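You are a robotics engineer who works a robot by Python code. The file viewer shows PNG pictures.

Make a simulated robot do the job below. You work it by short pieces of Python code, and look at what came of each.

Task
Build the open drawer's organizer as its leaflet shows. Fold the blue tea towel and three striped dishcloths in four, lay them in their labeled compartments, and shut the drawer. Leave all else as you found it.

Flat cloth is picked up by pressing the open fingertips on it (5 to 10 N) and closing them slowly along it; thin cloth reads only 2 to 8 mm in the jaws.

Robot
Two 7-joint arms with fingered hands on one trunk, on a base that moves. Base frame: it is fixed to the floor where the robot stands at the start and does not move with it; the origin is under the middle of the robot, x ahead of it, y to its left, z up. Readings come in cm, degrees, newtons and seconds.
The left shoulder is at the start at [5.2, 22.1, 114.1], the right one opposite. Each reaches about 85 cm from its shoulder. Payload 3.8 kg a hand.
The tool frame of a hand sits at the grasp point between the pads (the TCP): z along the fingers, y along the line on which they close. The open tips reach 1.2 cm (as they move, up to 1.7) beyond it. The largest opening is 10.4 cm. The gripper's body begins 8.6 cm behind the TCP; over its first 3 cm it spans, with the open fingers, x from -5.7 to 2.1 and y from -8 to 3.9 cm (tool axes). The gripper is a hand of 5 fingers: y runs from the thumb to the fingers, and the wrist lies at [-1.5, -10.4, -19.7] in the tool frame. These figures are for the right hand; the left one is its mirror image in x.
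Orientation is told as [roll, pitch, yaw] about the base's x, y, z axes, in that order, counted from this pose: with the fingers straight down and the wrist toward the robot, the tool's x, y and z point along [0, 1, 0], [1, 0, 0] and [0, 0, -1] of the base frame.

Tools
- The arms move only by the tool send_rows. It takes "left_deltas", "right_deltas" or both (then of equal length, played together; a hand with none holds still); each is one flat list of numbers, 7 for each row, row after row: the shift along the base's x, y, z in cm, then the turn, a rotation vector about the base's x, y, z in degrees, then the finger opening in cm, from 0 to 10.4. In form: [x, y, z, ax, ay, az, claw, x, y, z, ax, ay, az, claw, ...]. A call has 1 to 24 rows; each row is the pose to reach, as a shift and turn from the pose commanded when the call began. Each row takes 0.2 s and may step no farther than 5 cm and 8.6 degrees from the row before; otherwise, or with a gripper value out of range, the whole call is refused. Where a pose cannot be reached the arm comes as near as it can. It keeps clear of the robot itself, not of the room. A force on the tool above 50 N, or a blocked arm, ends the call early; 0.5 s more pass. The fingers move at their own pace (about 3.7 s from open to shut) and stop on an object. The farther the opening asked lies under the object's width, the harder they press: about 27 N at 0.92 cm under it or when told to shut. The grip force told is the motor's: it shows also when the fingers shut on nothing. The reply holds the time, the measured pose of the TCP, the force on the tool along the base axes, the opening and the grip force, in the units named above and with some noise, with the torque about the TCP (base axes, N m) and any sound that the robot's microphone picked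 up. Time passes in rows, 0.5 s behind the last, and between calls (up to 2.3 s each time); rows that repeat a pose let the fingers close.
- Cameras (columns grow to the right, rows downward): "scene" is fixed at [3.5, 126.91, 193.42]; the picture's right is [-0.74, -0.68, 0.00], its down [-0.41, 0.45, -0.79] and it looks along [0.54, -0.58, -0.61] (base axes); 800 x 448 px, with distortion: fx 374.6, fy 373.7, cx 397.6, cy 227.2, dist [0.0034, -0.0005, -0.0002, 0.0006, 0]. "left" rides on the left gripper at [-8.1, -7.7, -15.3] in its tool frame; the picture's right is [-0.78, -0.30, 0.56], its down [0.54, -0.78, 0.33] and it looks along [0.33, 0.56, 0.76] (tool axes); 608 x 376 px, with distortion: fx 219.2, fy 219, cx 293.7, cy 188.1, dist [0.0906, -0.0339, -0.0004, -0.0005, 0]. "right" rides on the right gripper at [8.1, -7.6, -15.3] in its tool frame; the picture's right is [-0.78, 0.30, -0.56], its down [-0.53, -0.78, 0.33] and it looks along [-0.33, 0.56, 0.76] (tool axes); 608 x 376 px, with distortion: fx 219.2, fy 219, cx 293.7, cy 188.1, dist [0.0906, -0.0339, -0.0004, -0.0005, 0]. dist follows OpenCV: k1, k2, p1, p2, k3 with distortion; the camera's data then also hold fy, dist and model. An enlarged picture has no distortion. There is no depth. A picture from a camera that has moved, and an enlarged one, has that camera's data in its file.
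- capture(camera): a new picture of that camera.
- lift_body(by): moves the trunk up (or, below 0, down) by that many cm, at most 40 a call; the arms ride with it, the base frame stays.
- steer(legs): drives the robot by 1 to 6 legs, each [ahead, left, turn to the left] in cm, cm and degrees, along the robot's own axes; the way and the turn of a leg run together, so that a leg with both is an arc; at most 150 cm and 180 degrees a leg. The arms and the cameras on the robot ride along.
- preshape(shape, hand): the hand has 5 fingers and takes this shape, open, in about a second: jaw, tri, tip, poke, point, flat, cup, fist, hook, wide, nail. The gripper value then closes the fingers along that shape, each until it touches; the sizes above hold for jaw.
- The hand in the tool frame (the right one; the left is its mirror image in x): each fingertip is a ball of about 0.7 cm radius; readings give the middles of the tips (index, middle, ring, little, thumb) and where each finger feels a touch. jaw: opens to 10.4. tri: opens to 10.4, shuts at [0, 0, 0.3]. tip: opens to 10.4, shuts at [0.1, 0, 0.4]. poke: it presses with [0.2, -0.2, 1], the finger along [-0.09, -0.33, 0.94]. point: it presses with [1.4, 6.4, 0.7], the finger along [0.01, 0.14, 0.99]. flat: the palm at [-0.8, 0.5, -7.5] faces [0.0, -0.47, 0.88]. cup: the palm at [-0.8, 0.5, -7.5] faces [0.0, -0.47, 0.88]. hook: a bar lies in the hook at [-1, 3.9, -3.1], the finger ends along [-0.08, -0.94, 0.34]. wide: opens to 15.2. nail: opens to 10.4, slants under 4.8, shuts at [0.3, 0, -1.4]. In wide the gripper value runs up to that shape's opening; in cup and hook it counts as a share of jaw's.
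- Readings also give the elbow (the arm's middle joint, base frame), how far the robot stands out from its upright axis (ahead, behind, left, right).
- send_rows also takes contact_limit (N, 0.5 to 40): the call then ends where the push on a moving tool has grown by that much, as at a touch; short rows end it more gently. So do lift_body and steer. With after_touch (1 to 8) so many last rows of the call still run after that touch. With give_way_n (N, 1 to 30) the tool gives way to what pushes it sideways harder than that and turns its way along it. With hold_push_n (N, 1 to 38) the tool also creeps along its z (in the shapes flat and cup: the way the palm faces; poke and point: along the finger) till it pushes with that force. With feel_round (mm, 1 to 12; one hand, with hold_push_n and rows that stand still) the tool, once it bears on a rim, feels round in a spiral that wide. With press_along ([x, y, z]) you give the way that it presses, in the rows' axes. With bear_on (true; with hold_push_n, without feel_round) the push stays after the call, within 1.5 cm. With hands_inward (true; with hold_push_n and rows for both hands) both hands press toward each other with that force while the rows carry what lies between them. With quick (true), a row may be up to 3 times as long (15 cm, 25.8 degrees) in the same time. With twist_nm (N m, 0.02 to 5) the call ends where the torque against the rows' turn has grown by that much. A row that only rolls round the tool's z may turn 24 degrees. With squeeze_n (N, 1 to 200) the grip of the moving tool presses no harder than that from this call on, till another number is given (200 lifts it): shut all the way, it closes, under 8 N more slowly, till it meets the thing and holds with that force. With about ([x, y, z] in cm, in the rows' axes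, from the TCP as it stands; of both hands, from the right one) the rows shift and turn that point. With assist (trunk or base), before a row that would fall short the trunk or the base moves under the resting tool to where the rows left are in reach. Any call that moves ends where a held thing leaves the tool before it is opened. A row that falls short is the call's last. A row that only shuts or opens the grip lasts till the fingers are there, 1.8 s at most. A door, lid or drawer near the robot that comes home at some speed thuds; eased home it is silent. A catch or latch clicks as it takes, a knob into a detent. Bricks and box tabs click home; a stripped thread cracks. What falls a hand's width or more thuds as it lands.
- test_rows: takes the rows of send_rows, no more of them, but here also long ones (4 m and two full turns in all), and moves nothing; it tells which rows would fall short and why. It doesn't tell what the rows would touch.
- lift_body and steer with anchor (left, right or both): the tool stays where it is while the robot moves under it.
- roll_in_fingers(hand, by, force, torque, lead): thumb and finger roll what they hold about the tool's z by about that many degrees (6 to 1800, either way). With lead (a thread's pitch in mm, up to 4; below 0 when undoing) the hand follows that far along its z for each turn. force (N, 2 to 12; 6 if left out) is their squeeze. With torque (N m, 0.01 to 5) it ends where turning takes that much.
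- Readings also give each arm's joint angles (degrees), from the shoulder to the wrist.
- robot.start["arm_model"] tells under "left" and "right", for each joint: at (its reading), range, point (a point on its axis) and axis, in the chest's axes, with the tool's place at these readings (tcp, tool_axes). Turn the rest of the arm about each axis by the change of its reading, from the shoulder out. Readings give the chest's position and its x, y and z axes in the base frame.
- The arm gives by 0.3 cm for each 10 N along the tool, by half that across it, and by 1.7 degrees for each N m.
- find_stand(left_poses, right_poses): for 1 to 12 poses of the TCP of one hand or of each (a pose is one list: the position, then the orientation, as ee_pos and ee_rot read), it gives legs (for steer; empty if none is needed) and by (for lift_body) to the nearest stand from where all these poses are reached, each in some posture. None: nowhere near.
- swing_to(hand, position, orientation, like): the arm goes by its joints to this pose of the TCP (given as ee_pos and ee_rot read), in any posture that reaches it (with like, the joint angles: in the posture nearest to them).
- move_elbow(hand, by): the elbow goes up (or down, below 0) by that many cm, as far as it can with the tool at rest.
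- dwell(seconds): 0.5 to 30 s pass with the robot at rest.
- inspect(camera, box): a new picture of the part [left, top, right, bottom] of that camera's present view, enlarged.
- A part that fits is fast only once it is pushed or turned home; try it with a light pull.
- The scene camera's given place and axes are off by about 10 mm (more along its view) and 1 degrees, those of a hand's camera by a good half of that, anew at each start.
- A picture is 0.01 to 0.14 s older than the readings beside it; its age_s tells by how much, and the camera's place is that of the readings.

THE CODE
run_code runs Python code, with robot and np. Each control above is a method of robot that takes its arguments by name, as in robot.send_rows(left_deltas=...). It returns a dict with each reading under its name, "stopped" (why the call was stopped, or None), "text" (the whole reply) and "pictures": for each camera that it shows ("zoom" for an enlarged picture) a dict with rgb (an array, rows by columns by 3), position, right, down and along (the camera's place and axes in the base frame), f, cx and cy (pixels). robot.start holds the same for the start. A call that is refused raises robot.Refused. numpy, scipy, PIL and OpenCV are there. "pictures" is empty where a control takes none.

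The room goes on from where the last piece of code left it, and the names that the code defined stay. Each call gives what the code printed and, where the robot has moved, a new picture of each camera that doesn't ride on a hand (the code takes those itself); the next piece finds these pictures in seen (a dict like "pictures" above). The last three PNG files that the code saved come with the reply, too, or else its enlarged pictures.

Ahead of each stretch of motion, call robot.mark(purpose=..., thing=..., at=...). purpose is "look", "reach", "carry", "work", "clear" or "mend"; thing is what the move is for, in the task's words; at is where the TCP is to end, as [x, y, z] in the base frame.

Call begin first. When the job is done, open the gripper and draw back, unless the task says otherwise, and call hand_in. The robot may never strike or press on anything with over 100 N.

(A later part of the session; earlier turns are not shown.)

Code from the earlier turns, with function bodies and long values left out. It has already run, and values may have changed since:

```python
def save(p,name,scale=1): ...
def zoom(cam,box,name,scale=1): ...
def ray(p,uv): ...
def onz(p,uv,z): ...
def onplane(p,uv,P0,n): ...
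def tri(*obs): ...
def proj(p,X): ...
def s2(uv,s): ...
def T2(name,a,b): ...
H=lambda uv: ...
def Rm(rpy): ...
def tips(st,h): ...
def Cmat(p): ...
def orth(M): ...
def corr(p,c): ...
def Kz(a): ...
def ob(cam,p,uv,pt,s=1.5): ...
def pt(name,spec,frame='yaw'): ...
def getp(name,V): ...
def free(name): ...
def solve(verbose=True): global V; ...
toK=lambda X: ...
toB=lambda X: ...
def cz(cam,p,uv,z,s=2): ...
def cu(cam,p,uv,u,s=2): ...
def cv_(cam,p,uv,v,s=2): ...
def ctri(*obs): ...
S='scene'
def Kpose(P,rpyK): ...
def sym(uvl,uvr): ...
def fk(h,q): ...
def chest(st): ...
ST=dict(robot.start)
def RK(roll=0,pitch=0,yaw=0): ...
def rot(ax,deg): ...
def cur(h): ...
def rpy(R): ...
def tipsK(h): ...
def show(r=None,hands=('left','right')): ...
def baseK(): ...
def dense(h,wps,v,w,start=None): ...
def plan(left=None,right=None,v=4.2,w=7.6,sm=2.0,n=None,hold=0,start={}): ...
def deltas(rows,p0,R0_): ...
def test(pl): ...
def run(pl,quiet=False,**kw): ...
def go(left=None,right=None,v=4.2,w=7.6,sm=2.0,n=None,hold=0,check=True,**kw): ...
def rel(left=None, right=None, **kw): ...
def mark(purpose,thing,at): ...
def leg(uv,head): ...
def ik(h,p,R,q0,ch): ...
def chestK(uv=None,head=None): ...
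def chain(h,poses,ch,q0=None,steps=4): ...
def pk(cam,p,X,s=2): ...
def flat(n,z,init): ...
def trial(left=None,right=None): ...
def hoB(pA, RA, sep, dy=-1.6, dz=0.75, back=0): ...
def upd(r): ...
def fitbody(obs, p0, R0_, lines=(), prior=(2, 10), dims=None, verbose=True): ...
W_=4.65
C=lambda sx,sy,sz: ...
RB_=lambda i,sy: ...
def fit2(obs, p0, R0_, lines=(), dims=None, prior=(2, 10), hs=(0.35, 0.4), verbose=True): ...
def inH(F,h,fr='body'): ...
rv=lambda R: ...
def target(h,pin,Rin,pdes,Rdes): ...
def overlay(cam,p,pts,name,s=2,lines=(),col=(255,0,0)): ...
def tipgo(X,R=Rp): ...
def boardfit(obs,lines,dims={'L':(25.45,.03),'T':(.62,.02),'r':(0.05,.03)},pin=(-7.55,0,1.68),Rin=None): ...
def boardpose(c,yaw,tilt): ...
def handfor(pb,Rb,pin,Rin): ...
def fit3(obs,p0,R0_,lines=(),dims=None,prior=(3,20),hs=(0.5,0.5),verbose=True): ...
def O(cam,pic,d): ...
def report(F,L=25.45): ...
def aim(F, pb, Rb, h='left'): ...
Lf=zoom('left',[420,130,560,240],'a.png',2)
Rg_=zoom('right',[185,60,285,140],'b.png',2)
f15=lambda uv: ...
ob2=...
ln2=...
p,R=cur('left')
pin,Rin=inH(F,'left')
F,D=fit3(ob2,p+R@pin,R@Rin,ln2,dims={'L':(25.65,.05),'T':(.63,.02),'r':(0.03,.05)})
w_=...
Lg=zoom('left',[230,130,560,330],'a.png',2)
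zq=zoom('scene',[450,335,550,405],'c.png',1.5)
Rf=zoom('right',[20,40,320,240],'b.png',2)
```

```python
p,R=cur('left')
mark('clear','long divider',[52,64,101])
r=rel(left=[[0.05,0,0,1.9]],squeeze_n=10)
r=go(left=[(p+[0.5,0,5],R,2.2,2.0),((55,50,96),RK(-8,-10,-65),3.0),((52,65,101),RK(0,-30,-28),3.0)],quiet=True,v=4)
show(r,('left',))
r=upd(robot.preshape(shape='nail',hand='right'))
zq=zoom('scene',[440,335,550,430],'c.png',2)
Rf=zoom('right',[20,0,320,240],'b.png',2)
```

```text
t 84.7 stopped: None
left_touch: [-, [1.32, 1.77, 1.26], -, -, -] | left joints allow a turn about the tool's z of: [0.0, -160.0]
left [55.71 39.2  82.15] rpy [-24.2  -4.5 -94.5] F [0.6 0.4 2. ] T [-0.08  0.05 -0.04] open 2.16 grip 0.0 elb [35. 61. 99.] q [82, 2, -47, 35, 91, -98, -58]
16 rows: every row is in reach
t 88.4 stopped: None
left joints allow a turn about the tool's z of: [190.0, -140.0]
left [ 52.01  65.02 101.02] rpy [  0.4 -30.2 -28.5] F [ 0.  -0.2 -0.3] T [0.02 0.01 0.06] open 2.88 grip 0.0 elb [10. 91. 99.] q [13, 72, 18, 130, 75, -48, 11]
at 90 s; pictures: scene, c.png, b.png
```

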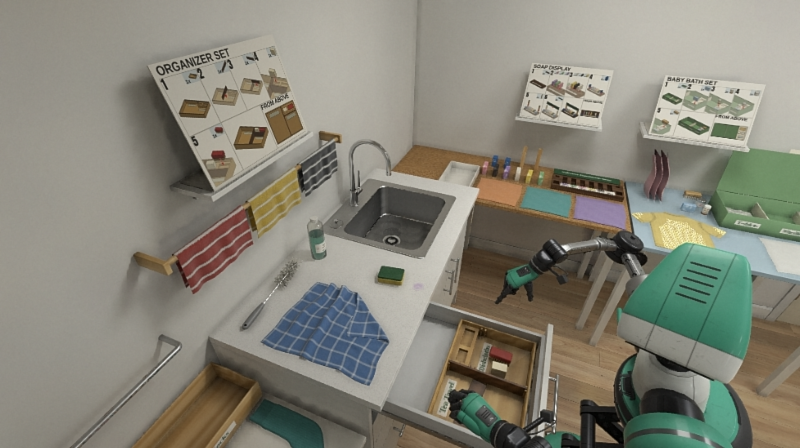

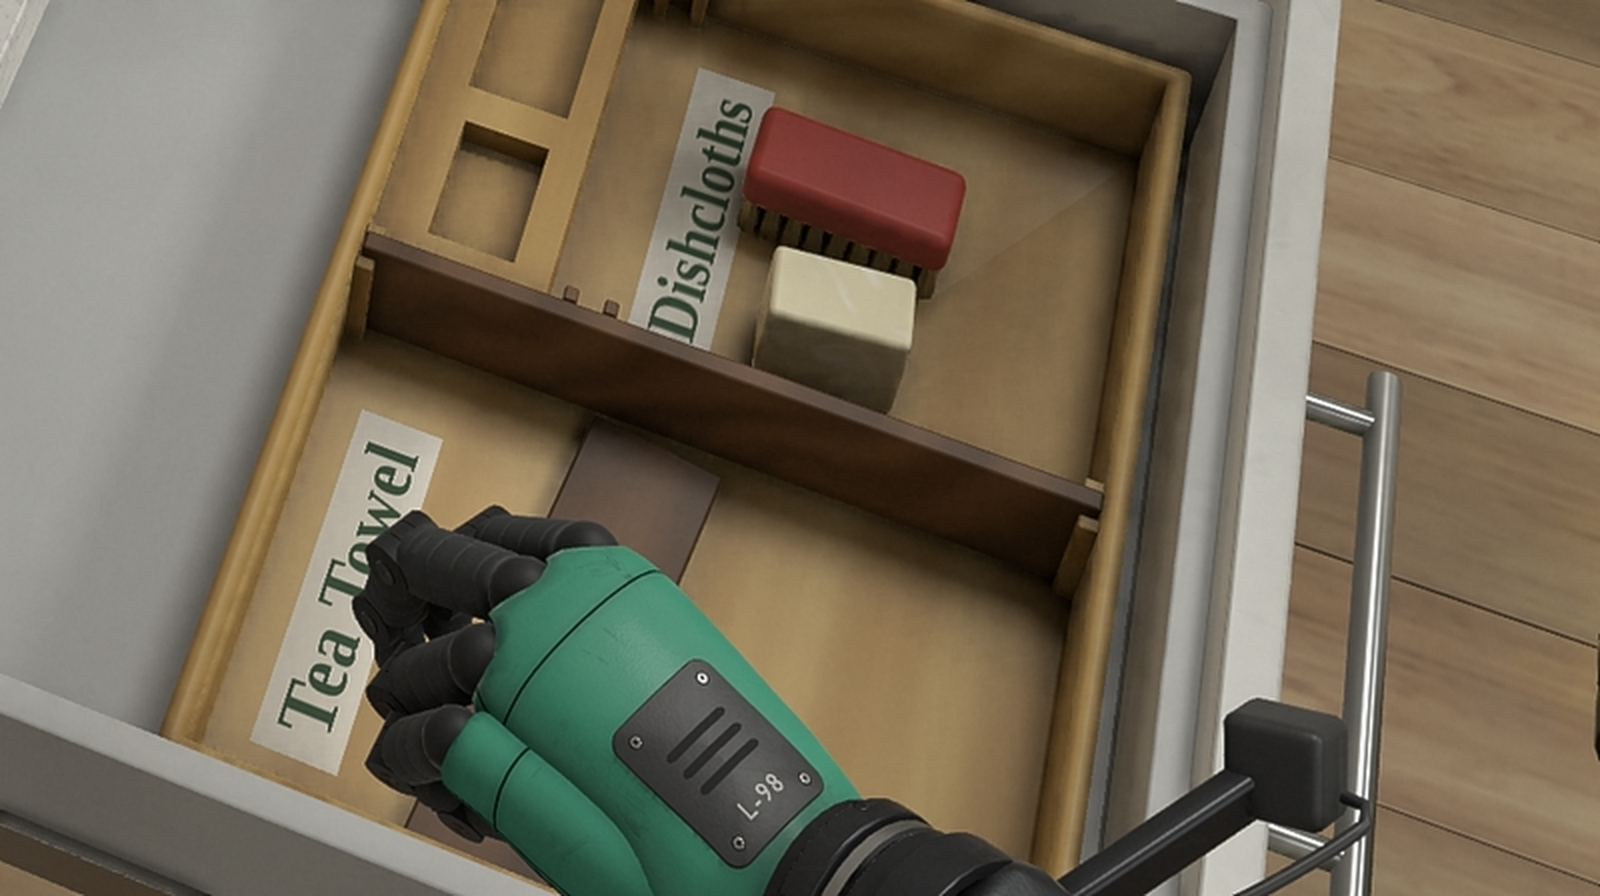

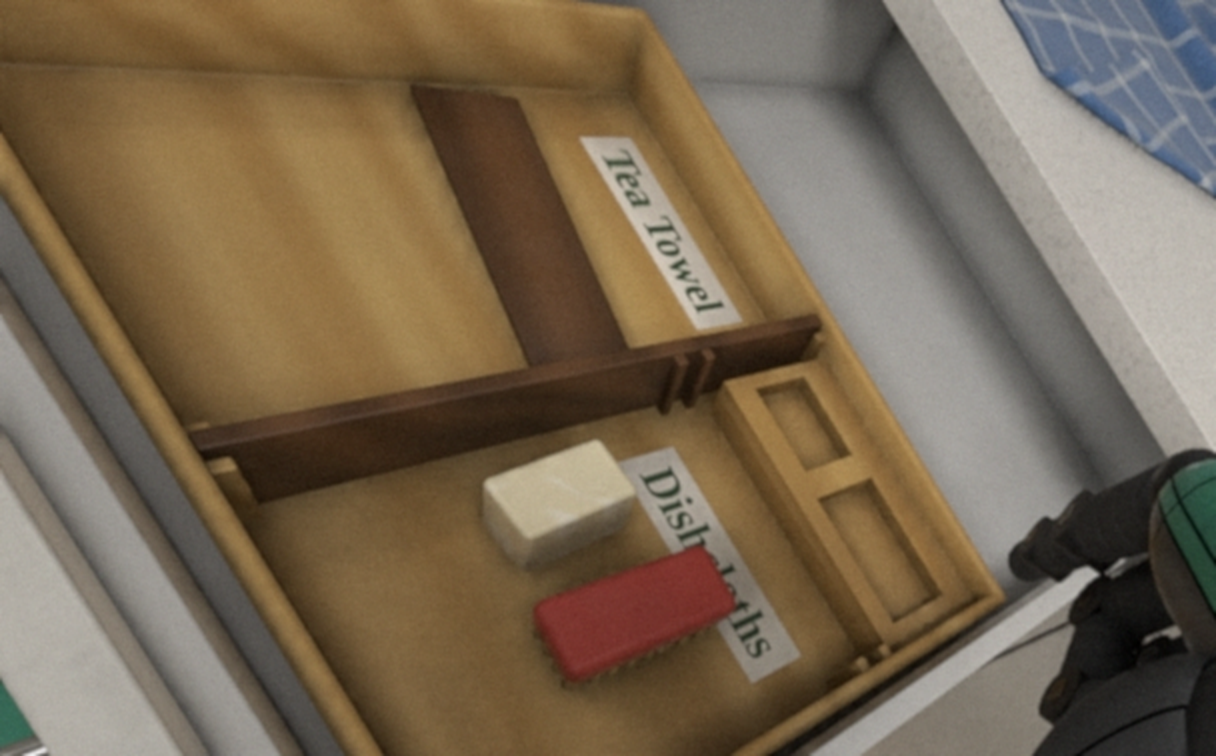

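```python
Rg=RK(0,0,-8.2)
mark('reach','short divider',[50.7,49.5,77])
r=go(right=[((49,38,93),RK(0,0,8),5.6),((50.7,49,86),Rg,5.4),((50.7,49.5,80),Rg,5.4)],v=3.5,squeeze_n=5)
print(ST['right_fingertips'])
zb=zoom('right',[130,110,450,376],'b.png',2)
```

```text
14 rows: every row is in reach
t 93.0 stopped: None
right joints allow a turn about the tool's z of: [80.0, -70.0]
right [50.7  49.51 79.98] rpy [ 0.2  0.  -8.2] F [0.  0.  0.1] T [-0.01  0.   -0.02] open 5.43 grip 0.2 elb [ 36.  18. 106.] q [102, 7, -102, 95, -129, 84, -79]
[[0.05, 3.35, -1.01], [-0.91, -0.41, -4.76], [-2.48, -0.69, -5.67], [-3.61, -0.85, -6.18], [-0.08, -3.53, -1.0]]
at 93 s; pictures: scene, b.png
```

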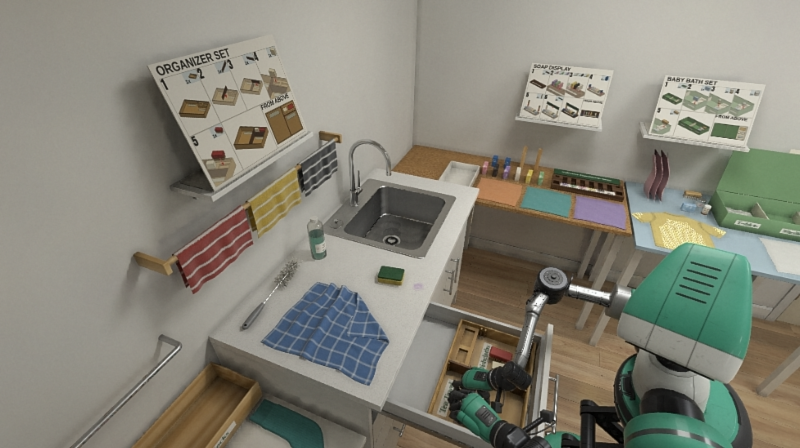

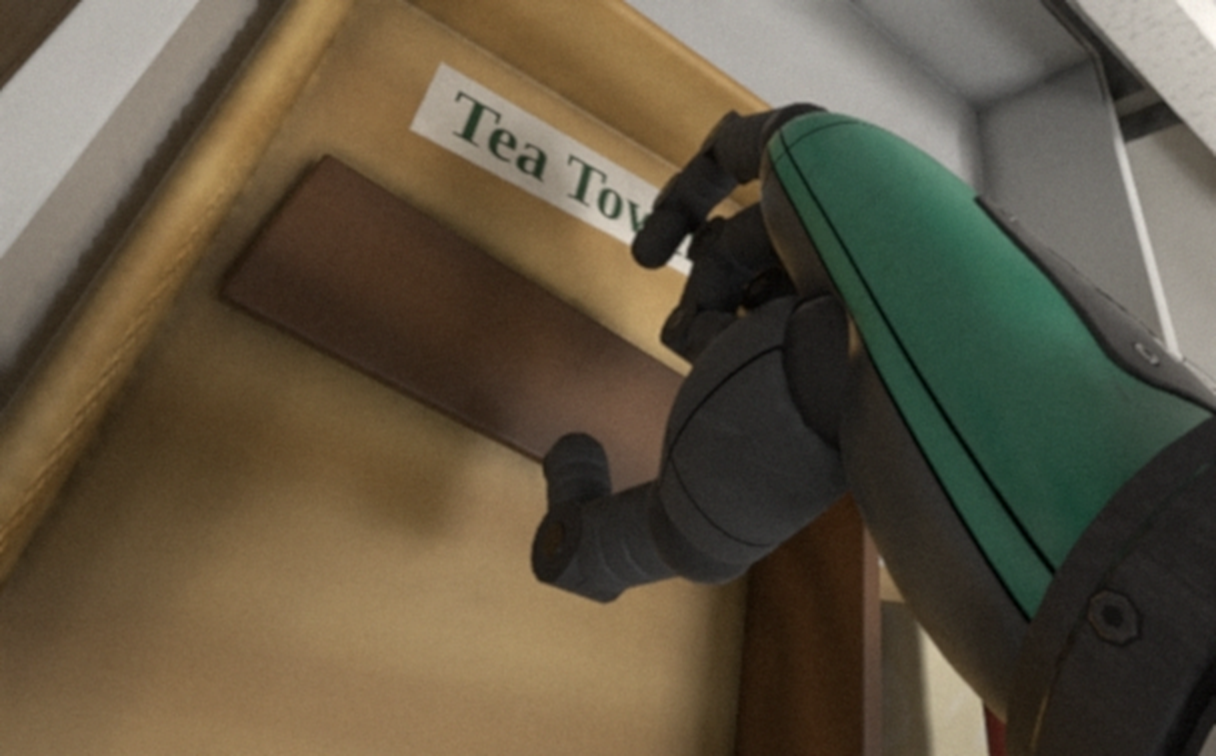

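```python
p,R=cur('right')
P=np.array([cz('right',zb,uv,78.0) for uv in [(326,153),(684,377),(219,293),(545,455)]]); Q=(P-p)@R; print(P,Q)
a=np.degrees(np.arctan2((Q[0,1]-Q[1,1])+(Q[2,1]-Q[3,1]),(Q[0,0]-Q[1,0])+(Q[2,0]-Q[3,0])))
yc=np.mean([np.interp(0,Q[[1,0],0],Q[[1,0],1]),np.interp(0,Q[[3,2],0],Q[[3,2],1])]); xc=(Q[0,0]+Q[2,0])/2-8.72
print('angle',a,'yc',yc,'xc',xc)
```

```text
[[53.78 58.16 78.  ]
 [51.93 44.82 78.  ]
 [49.17 58.76 78.  ]
 [48.02 49.34 78.  ]] [[ 8.99  1.82  2.01]
 [-4.48  1.89  1.96]
 [ 8.93 -2.84  2.01]
 [-0.56 -2.63  1.98]]
angle -0.6882387894551274 yc -0.3879370154267856 xc 0.23832294781825247
at 93 s; pictures: none, as the robot has not moved
```

```python
d=R@[0.1,-0.46,0]
r=rel(right=[[d[0]*min(1,s),d[1]*min(1,s),-x,0,0,0.5,5.0] for s,x in ((.6,0.5),(1,1.1),(1,1.7),(1,2.2),(1,2.6),(1,2.9),(1,3.2),(1,3.5),(1,3.8))],contact_limit=3)
print(ST['right_fingertips'])
zb=zoom('right',[200,150,380,300],'b.png',2)
```

```text
t 95.5 stopped: stopped in row 9 (right hand): the force on the tool changed by as much as was asked; the commanded pose now lies on the row's line, as far along as the tool got
right_touch: [[0.36, 2.91, -0.36], -, -, -, [-0.34, -2.88, -0.63]] | right joints allow a turn about the tool's z of: [80.0, -70.0] | stopped in row 9 (right hand): the force on the tool changed by as much as was asked; the commanded pose now lies on the row's line, as far along as the tool got
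right [50.26 49.78 76.77] rpy [ 0.3  0.  -7.7] F [ 0.3 -0.1  2.1] T [-0.01  0.    0.01] open 5.01 grip 0.0 elb [ 36.  18. 105.] q [100, 6, -104, 94, -132, 81, -77]
[[0.1, 3.13, -1.23], [-0.91, -0.41, -4.76], [-2.48, -0.69, -5.67], [-3.62, -0.8, -6.22], [0.02, -3.3, -1.21]]
at 96 s; pictures: scene, b.png
```

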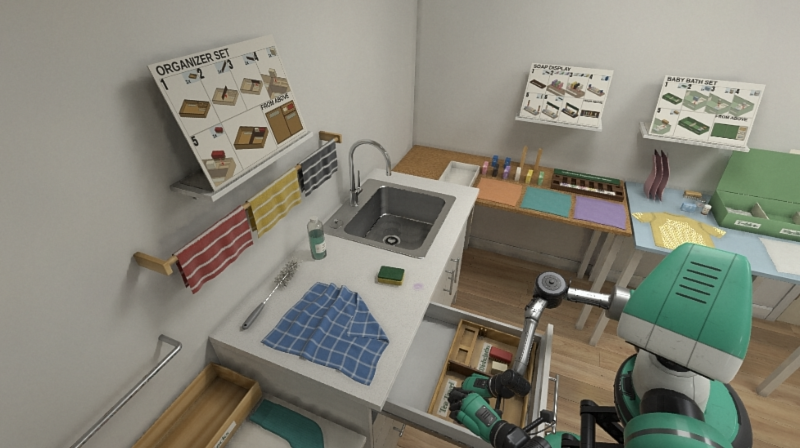

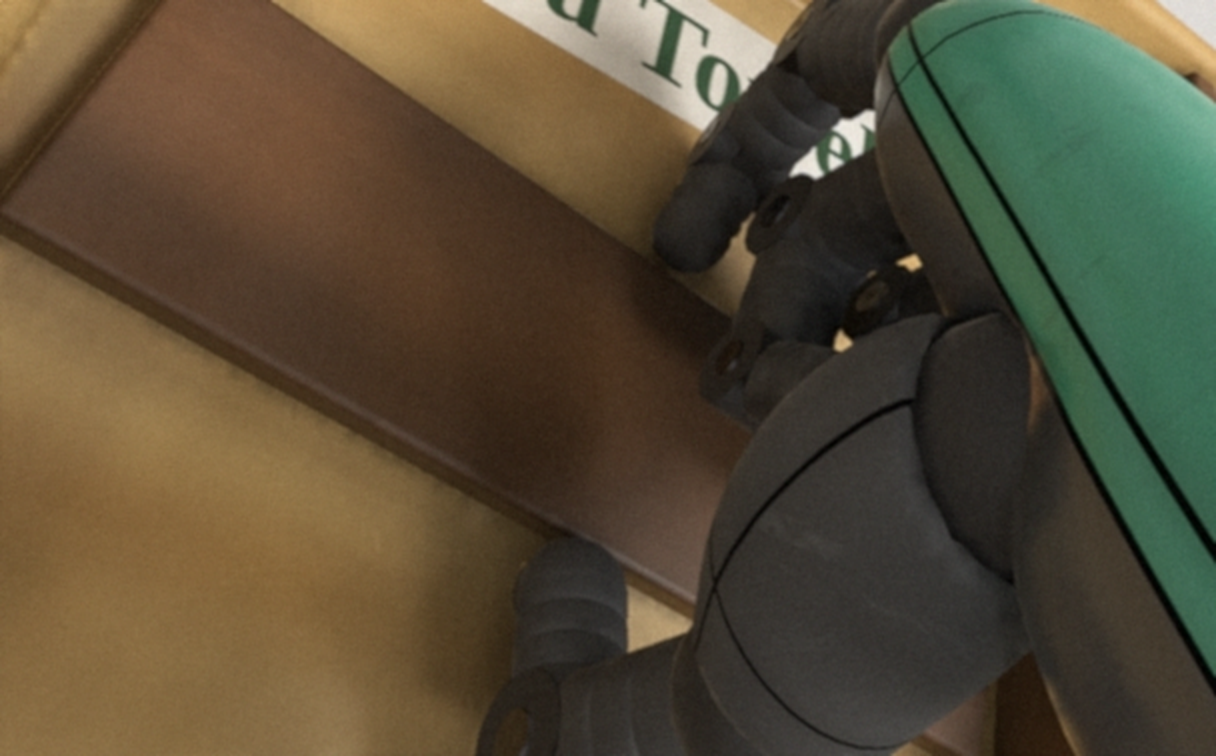

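```python
r=rel(right=[[0,0,0,5.0]]*2+[[0,0,0,0]]*3,hold_push_n=5,squeeze_n=5)
pA=np.array([51,41,95.]); RA=RK(0,45,-25)
mark('carry','short divider',pA)
r=rel(right=[[0,-0.1*x/3,x,0] for x in (0.3,0.8,1.5,2.3,3.1,3.9,4.7,5.5,6.1,6.4)])
print(ST['right_fingertips'])
zb=zoom('right',[200,150,380,300],'b.png',1.5)
```

```text
t 97.8 stopped: None
right_touch: [[0.2, 2.49, -1.08], -, -, -, [0.1, -2.23, -1.3]] | right joints allow a turn about the tool's z of: [80.0, -70.0]
right [50.26 49.74 76.51] rpy [ 0.3 -0.1 -7.7] F [ 0.2 -0.6  5. ] T [-0.01 -0.01 -0.05] open 4.38 grip 4.7 elb [ 35.  18. 105.] q [100, 6, -105, 94, -132, 81, -76]
t 100.2 stopped: None
right_touch: [[0.06, 2.49, -1.32], -, -, -, [0.1, -2.3, -1.26]] | right joints allow a turn about the tool's z of: [90.0, -70.0]
right [50.29 49.47 82.68] rpy [ 0.2  0.  -7.6] F [ 0.2  0.  -0.8] T [-0.01  0.    0.  ] open 4.35 grip 4.6 elb [ 36.  17. 108.] q [105, 8, -100, 97, -126, 85, -80]
[[0.06, 2.9, -1.4], [-0.91, -0.31, -5.67], [-2.49, -0.63, -6.39], [-3.7, -0.59, -6.96], [0.06, -2.89, -1.52]]
at 100 s; pictures: scene, b.png
```

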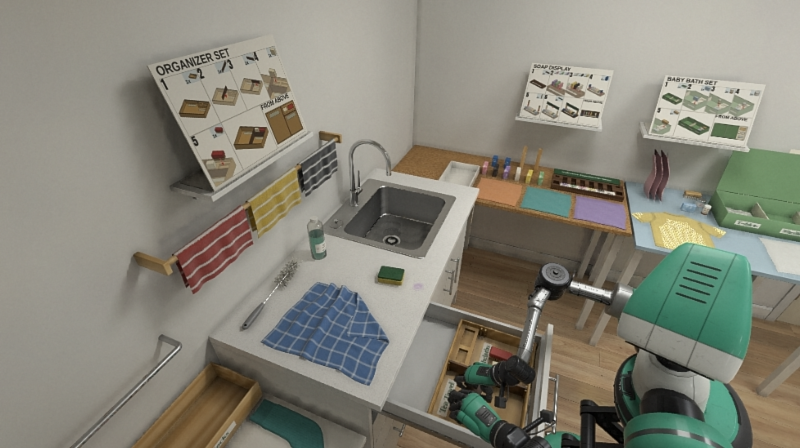

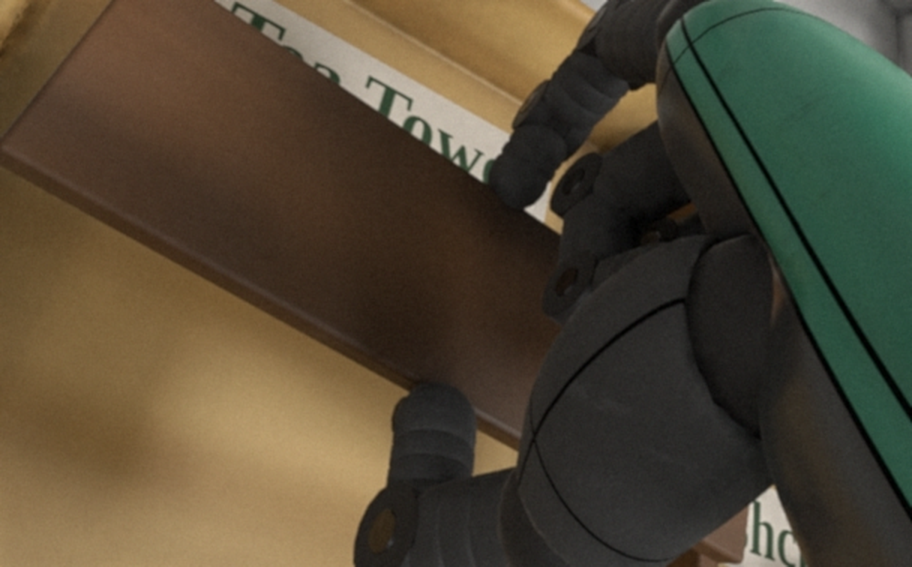

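```python
pA=np.array([53,40,95.]); RA=RK(0,45,-22)
print(RK(0,45,-25).T@(np.array([52.71,46.45,98.15])-[49.97,39.07,96.07]))
pB0,RB=hoB(pA,RA,4.9,dy=-1.9,dz=-1.6,back=4.0); pB,_=hoB(pA,RA,4.9,dy=-1.9,dz=-1.6)
wr=[((51,47,88),RK(0,5,-10),0,2.2),(pA,RA,0)]; wl=[((55,60,101),RK(0,-35,-25),2.9),(pB0,RB,2.9)]
trial(left=wl+[(pB,RB,1)],right=wr+[wr[-1]])
r=go(right=wr,left=wl,v=2.2,w=5,sm=3)
zb=zoom('right',[120,60,420,340],'b.png',2)
La=zoom('left',[200,100,500,330],'a.png',2)
za=zoom('scene',[440,325,530,400],'c.png',2)
```

```text
[ 7.85 -1.92 -1.02]
every row is in reach
15 rows: every row is in reach
t 103.6 stopped: None
right_touch: [[0.08, 2.53, -1.25], -, -, -, [0.11, -2.33, -1.34]] | left joints allow a turn about the tool's z of: [250.0, -90.0] | right joints allow a turn about the tool's z of: [30.0, -70.0]
left [ 52.05  45.7  100.34] rpy [  0.1 -44.9 -22. ] F [ 0.   0.3 -0.4] T [-0.03  0.01  0.  ] open 2.88 grip 0.2 elb [22. 80. 89.] q [45, 40, -34, 140, 9, -64, 44]
right [53.03 40.01 95.  ] rpy [ -0.2  45.1 -22.2] F [ 0.1 -0.2 -0.7] T [ 0.01  0.04 -0.02] open 4.35 grip 4.8 elb [ 35.  14. 110.] q [107, 14, -80, 64, -84, 104, -108]
at 104 s; pictures: scene, b.png, a.png, c.png
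```

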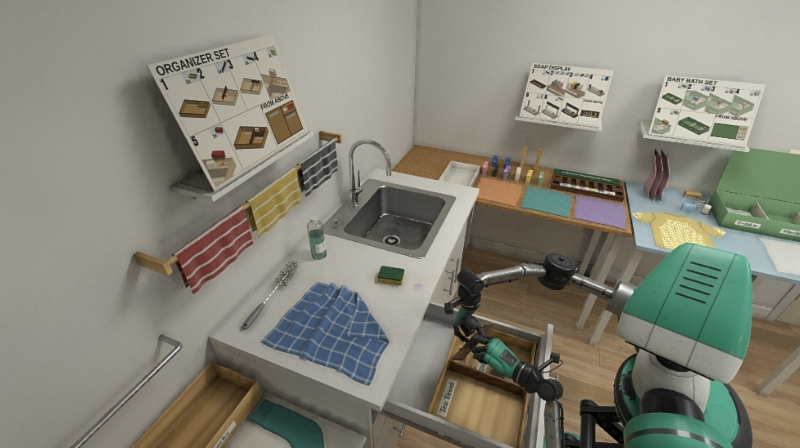

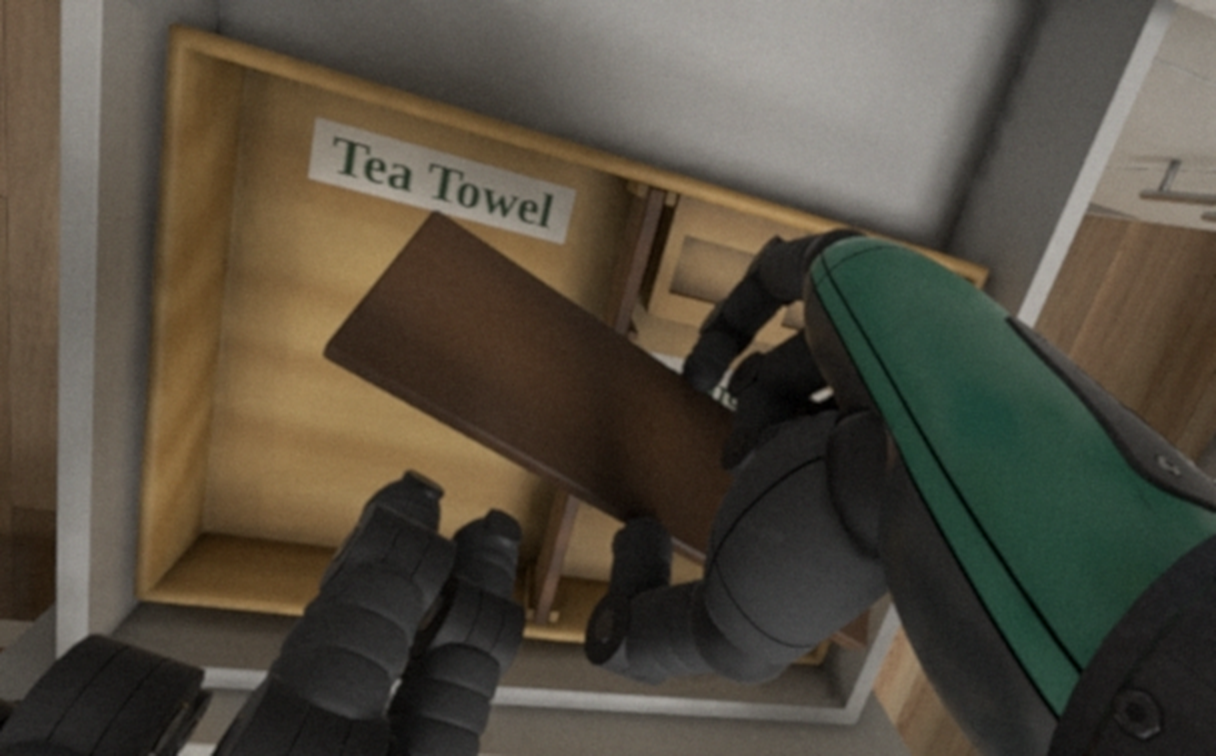

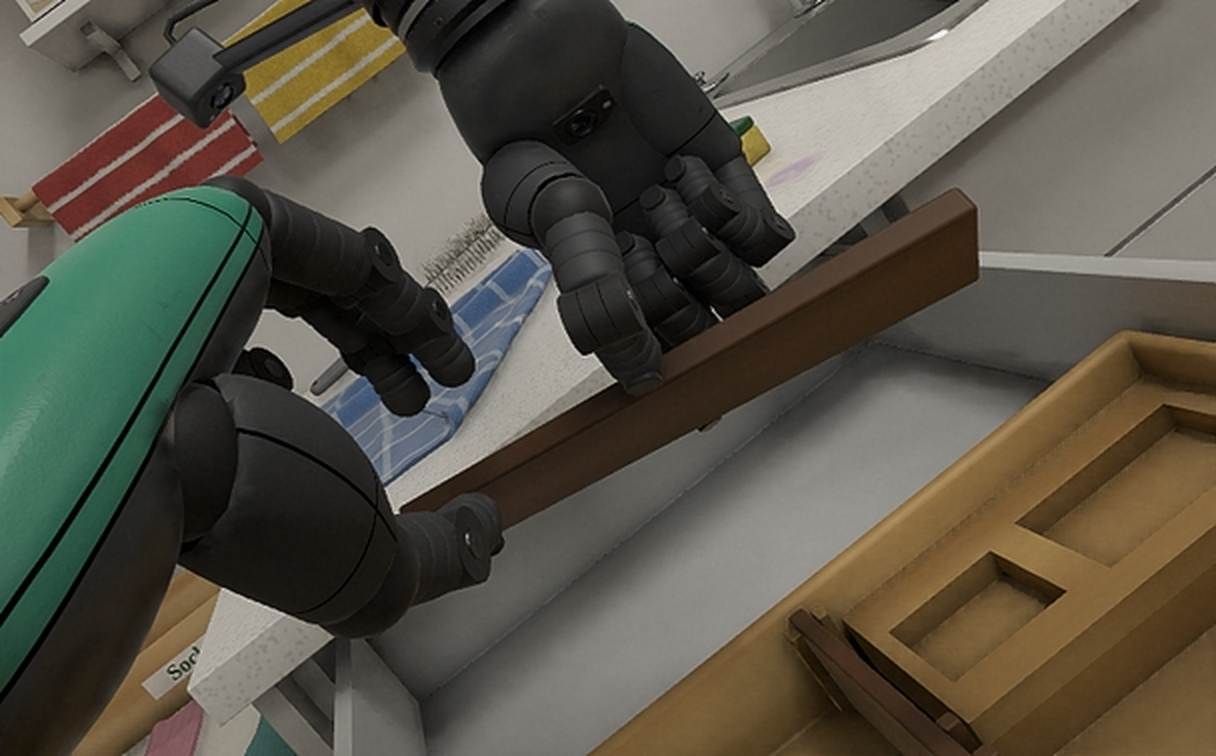

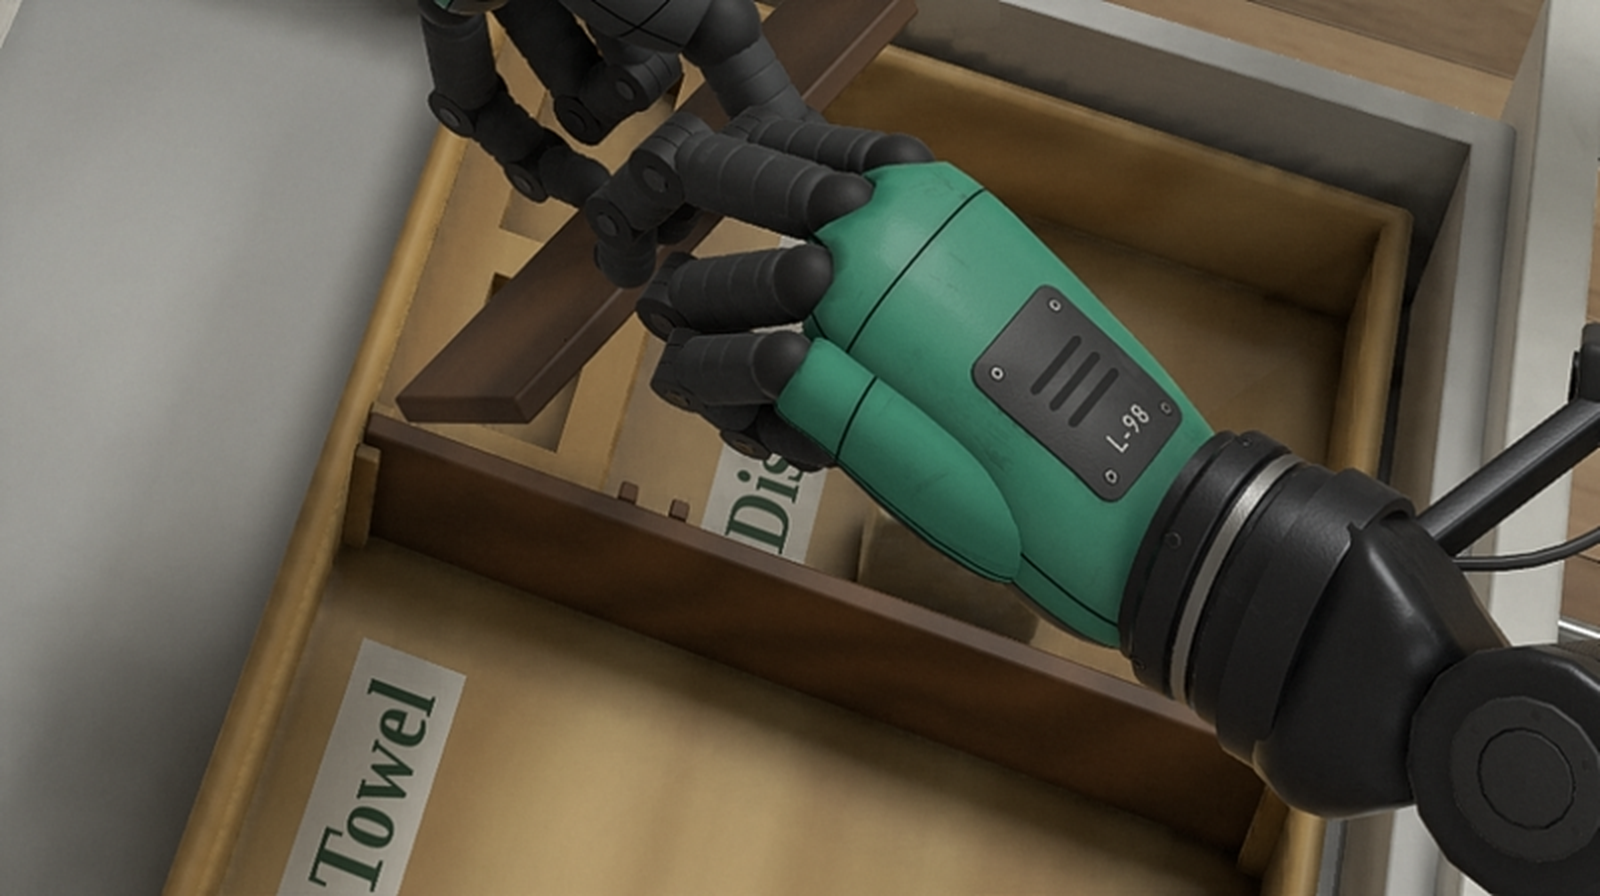

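```python
tl_=ST['left_fingertips'];tr_=ST['right_fingertips']
dimsS={'L':(17.55,.15),'T':(.63,.02)}
ob2=[('right',zb,(324,352),'body',C(1,-1,-1)),('right',zb,(436,209),'body',C(1,1,-1)),('right',zb,(862,645),'body',C(-1,-1,1),.1),
 (S,za,(396,401),'body',C(1,1,-1)),(S,za,(516,398),'body',C(1,-1,-1)),(S,za,(530,423),'body',C(1,-1,1)),(S,za,(408,422),'body',C(1,1,1)),(S,za,(918,12),'body',C(-1,-1,1)),
 ('left',La,(957,186),'body',C(-1,-1,-1)),('left',La,(977,205),'body',C(-1,-1,1)),('left',La,(980,279),'body',C(-1,1,1)),
 ('right',zb,(487,545),'left',tl_[0],.12),('right',zb,(405,508),'left',tl_[1],.12),(S,za,(626,260),'left',tl_[1],.1)]
ob2+=O('left',La,{'pFR':(1164,404),'pFL':(1016,522),'qFR':(992,549),'qNR':(1066,592),'qFL':(889,631)})+O('right',zb,{'tFL':(317,118),'tFR':(577,190),'qFL':(684,235),'qNL':(669,291)})+O(S,za,{'tFR':(364,639),'rF1':(367,453)})
ln2=[('left',La,(402,506),'body',C(1,-1,-1),C(-1,-1,-1)),('left',La,(510,528),'body',C(1,1,1),C(-1,1,1)),('right',zb,(680,376),'body',C(1,1,-1),C(-1,1,-1))]
pa,Ra=cur('right')
F,D=fit3(ob2,pa+Ra@[0,0,-1],Ra,ln2,dims=dimsS)
for h in('right','left'):
    p,R=inH(F,h); print(h,p,rv(R))
pin,Rin=inH(F,'left'); Rdes=rot([1,0,0],90); pdes=np.array([-4.1,-0.03,1.75])
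pt_,Rt=target('left',pin,Rin,pdes,Rdes); print(pt_,rpy(Rt))
trial(left=[(pt_-Rt@[0,0,2.5],Rt,2.9),(pt_,Rt,2.9)])
```

```text
res/sig [1.0, -3.2, -1.1, 1.0, -4.2, 0.4, 1.0, 0.1, -0.5, 0.8, -0.7, -0.5, 1.5, 0.5, -0.2, -0.1, 0.8, 0.1, 0.3, 0.2, -0.7, -0.7, -0.3, 0.6, 0.6, 1.0, 0.2, -1.4, 0.1, -0.4, -0.7, 0.8, -1.3, 1.2, 2.5, -0.9, 0.5, 0.2, -0.3, -0.4, -0.6, 0.6, 2.1, -1.8, 0.2, 0.9, -0.5, 0.1, 0.2, -0.3, -0.3, -1.4, -0.5] {'L': 17.37, 'T': 0.64}
left off [ 0.4   0.17 -0.39  0.19  0.58  0.06] right off [ 0.26  0.14  0.55  0.51 -0.7  -1.24] org [ 0.33  0.26 -0.98]
right [ 0.24  0.24 -0.99] [ 1.76 -1.4  -0.24]
left [-4.79  0.01  5.41] [90.7  -0.27  0.29]
[54.25 44.09 97.78] [ -0.25 -44.2  -22.02]
every row is in reach
at 104 s; pictures: scene
```

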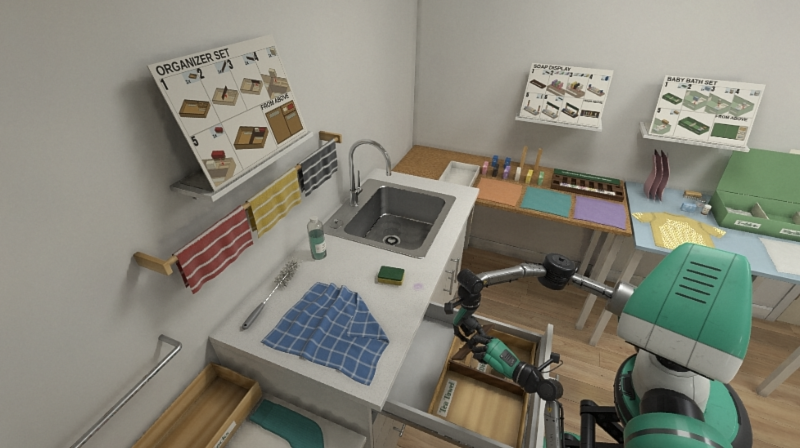

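```python
mark('reach','short divider',pt_)
r=go(left=[(pt_-Rt@[0,0,2.5],Rt,2.9),(pt_,Rt,2.4)],v=1.2,sm=1.5)
zb=zoom('right',[120,60,420,340],'b.png',2)
La=zoom('left',[240,120,480,320],'a.png',2)
p,R=cur('left'); Dm={'L':17.4,'T':.63}
def edges(p,R,L,T=.63): 
    c=lambda a,b,d:p+R@np.array([a*L/2,b*W_/2,d*T/2]); E=[]
    for b in(-1,1):
        for d in(-1,1): E.append((c(-1,b,d),c(1,b,d)))
    for a in(-1,1):
        for d in(-1,1): E.append((c(a,-1,d),c(a,1,d)))
    return E
overlay('left',La,[],'a.png',lines=edges(p+R@pdes,R@Rdes,17.4))
```

```text
5 rows: every row is in reach
t 105.5 stopped: None
right_touch: [[0.13, 2.4, -1.37], -, -, -, [0.1, -2.41, -1.3]] | left joints allow a turn about the tool's z of: [250.0, -100.0]
left [54.2  44.02 97.75] rpy [ -0.5 -44.5 -21.7] F [-0.  -0.1 -0.3] T [-0.02  0.01  0.06] open 2.22 grip 0.0 elb [22. 79. 88.] q [45, 37, -38, 134, 5, -61, 44]
at 106 s; pictures: scene, b.png, a.png
```

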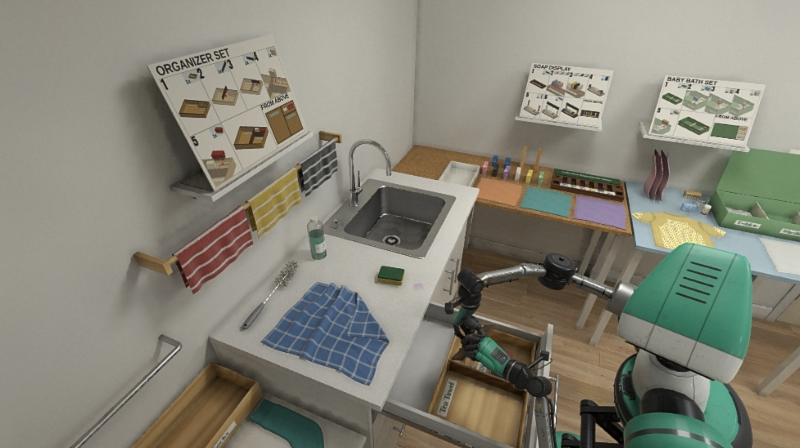

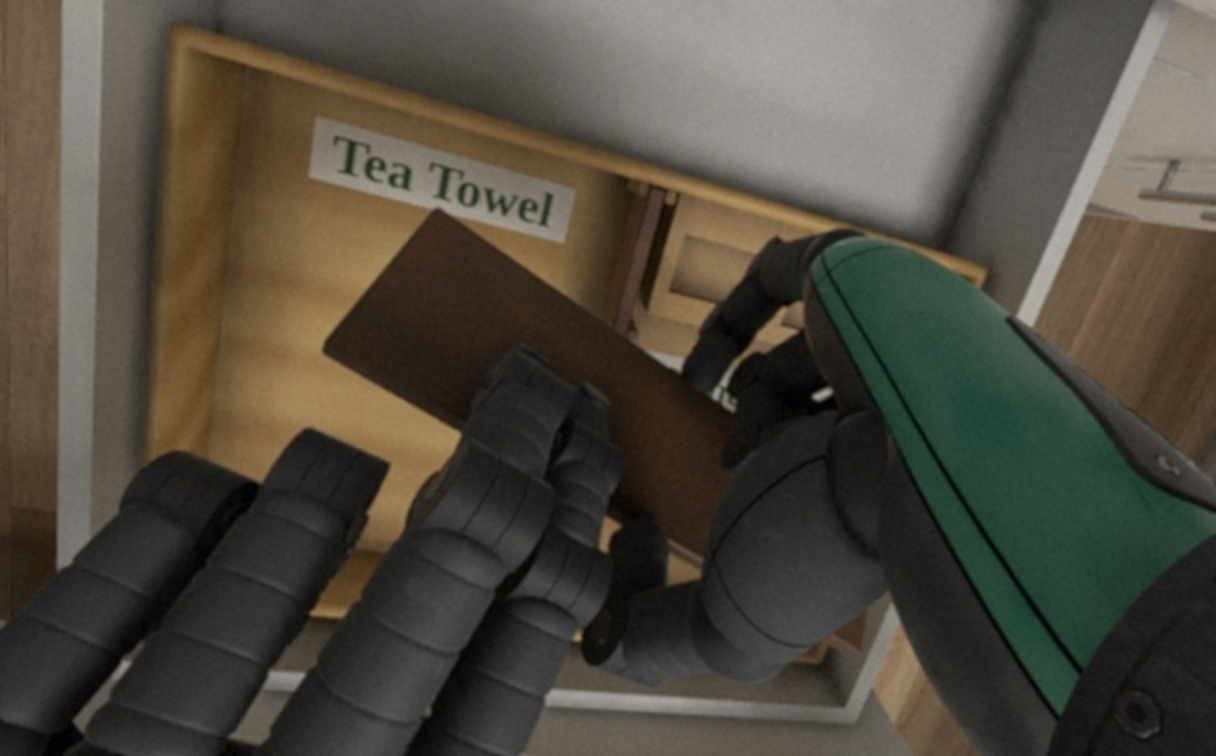

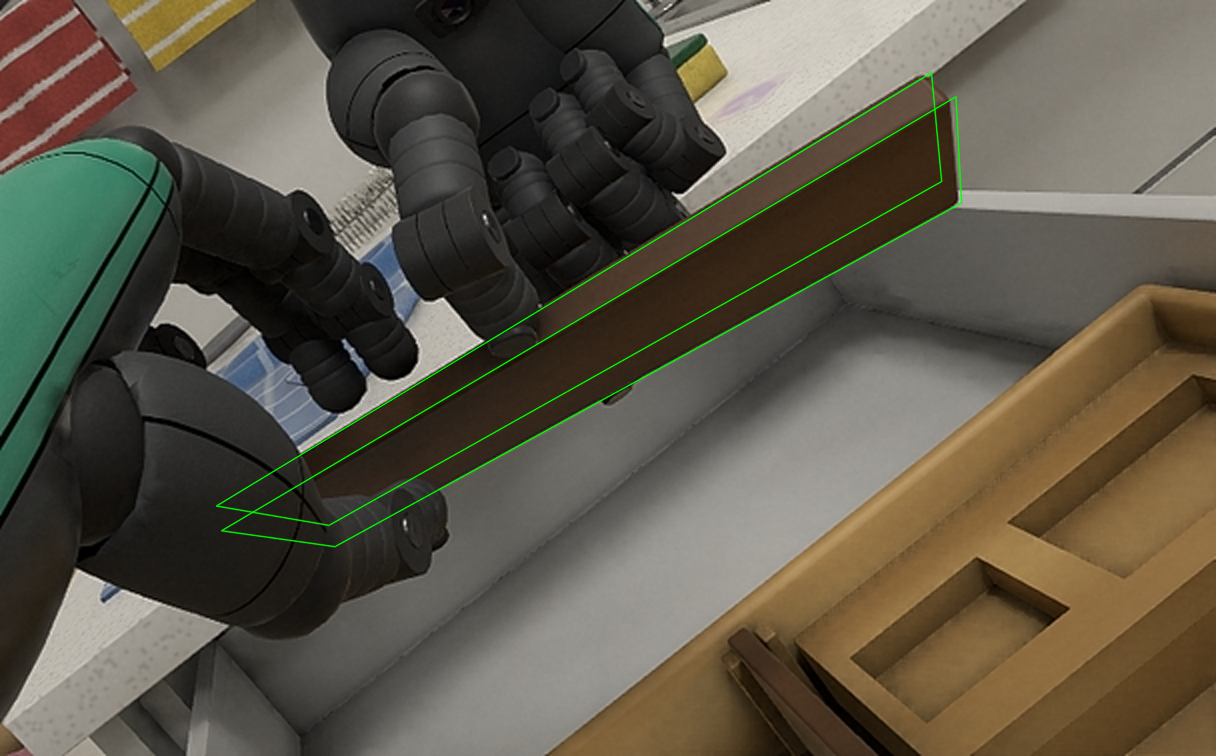

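```python
print('long divider ribs',[cz(S,za,uv,81.88) for uv in [(628,488),(679,506),(372,412),(1100,668)]])
r=rel(left=[[0,0,0,0]],squeeze_n=10)
pa,Ra=cur('right'); pl_,Rl=cur('left')
mark('clear','short divider',pa-Ra[:,2]*5)
r=go(right=[(pa,Ra,6.0),(pa,Ra,6.0)],n=3,check=False,quiet=True)
ph=np.array([52.75,34.2,87.6]); Rh=RK(0,0,-0.8)
mark('carry','short divider',ph)
pl=plan(right=[(pa-Ra[:,2]*4.5,Ra,6.0,1.6),((54,27,102),RK(0,25,-10),6.0,3.0),((49,12,99),RK(0,0,10),6.0,3.0)],
        left=[(pl_+[0,0.01,0],Rl,0,0.002),((53.3,41,94.5),RK(0,-20,-10),0),((52.75,35,90),Rh,0),(ph,Rh,0,1.5)],w=7)
if test(pl): r=run(pl)
print(ST['left_fingertips'])
zq=zoom('scene',[445,315,525,385],'c.png',2)
Lf=zoom('left',[240,110,480,320],'a.png',2)
Rf=zoom('right',[20,40,260,200],'b.png',2)
```

```text
long divider ribs [array([53.67, 38.73, 81.88]), array([52.22, 38.74, 81.88]), array([60.97, 39.1 , 81.88]), array([40.59, 39.26, 81.88])]
t 107.2 stopped: None
left_touch: [[-0.93, 0.41, 0.43], [0.85, 0.48, 0.44], -, -, [-0.06, -0.36, 0.3]] | right_touch: [[0.21, 2.44, -1.35], -, -, -, [0.21, -2.44, -1.26]] | left joints allow a turn about the tool's z of: [250.0, -100.0]
left [54.17 44.09 97.81] rpy [ -0.5 -44.5 -21.7] F [-0.2 -0.1 -0.4] T [-0.01 -0.02  0.06] open 0.48 grip 9.8 elb [22. 79. 88.] q [45, 37, -38, 134, 5, -61, 44]
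17 rows: every row is in reach
t 112.0 stopped: stopped in row 12 (left hand): the arm was blocked (forearm on something outside); the commanded pose is now the measured one
left_touch: [[-0.84, 0.4, 0.33], [0.81, 0.49, 0.46], -, -, [0.01, -0.37, 0.27]] | left joints allow a turn about the tool's z of: [230.0, -60.0] | right joints allow a turn about the tool's z of: [90.0, -40.0] | the left forearm leant on something, up to 26 N | stops so far: 1 | stopped in row 12 (left hand): the arm was blocked (forearm on something outside); the commanded pose is now the measured one
left [53.48 41.41 94.43] rpy [ -0.6 -22.3 -11. ] F [ 0.3  0.4 -0.1] T [-0.03  0.    0.02] open 0.51 grip 10.1 elb [28. 71. 89.] q [57, 20, -44, 124, 9, -93, 44]
right [ 53.32  24.74 101.5 ] rpy [ 0.6 21.  -7.1] F [ 0.5 -0.1 -0.3] T [0.03 0.07 0.02] open 6.03 grip 0.0 elb [ 29.   1. 113.] q [116, 43, -81, 93, -92, 98, -124]
[[-0.8, 0.85, 0.25], [0.91, 0.92, 0.47], [2.54, -0.5, -6.51], [3.71, -0.6, -6.96], [0.01, -0.96, 0.24]]
at 112 s; pictures: scene, c.png, a.png, b.png
```

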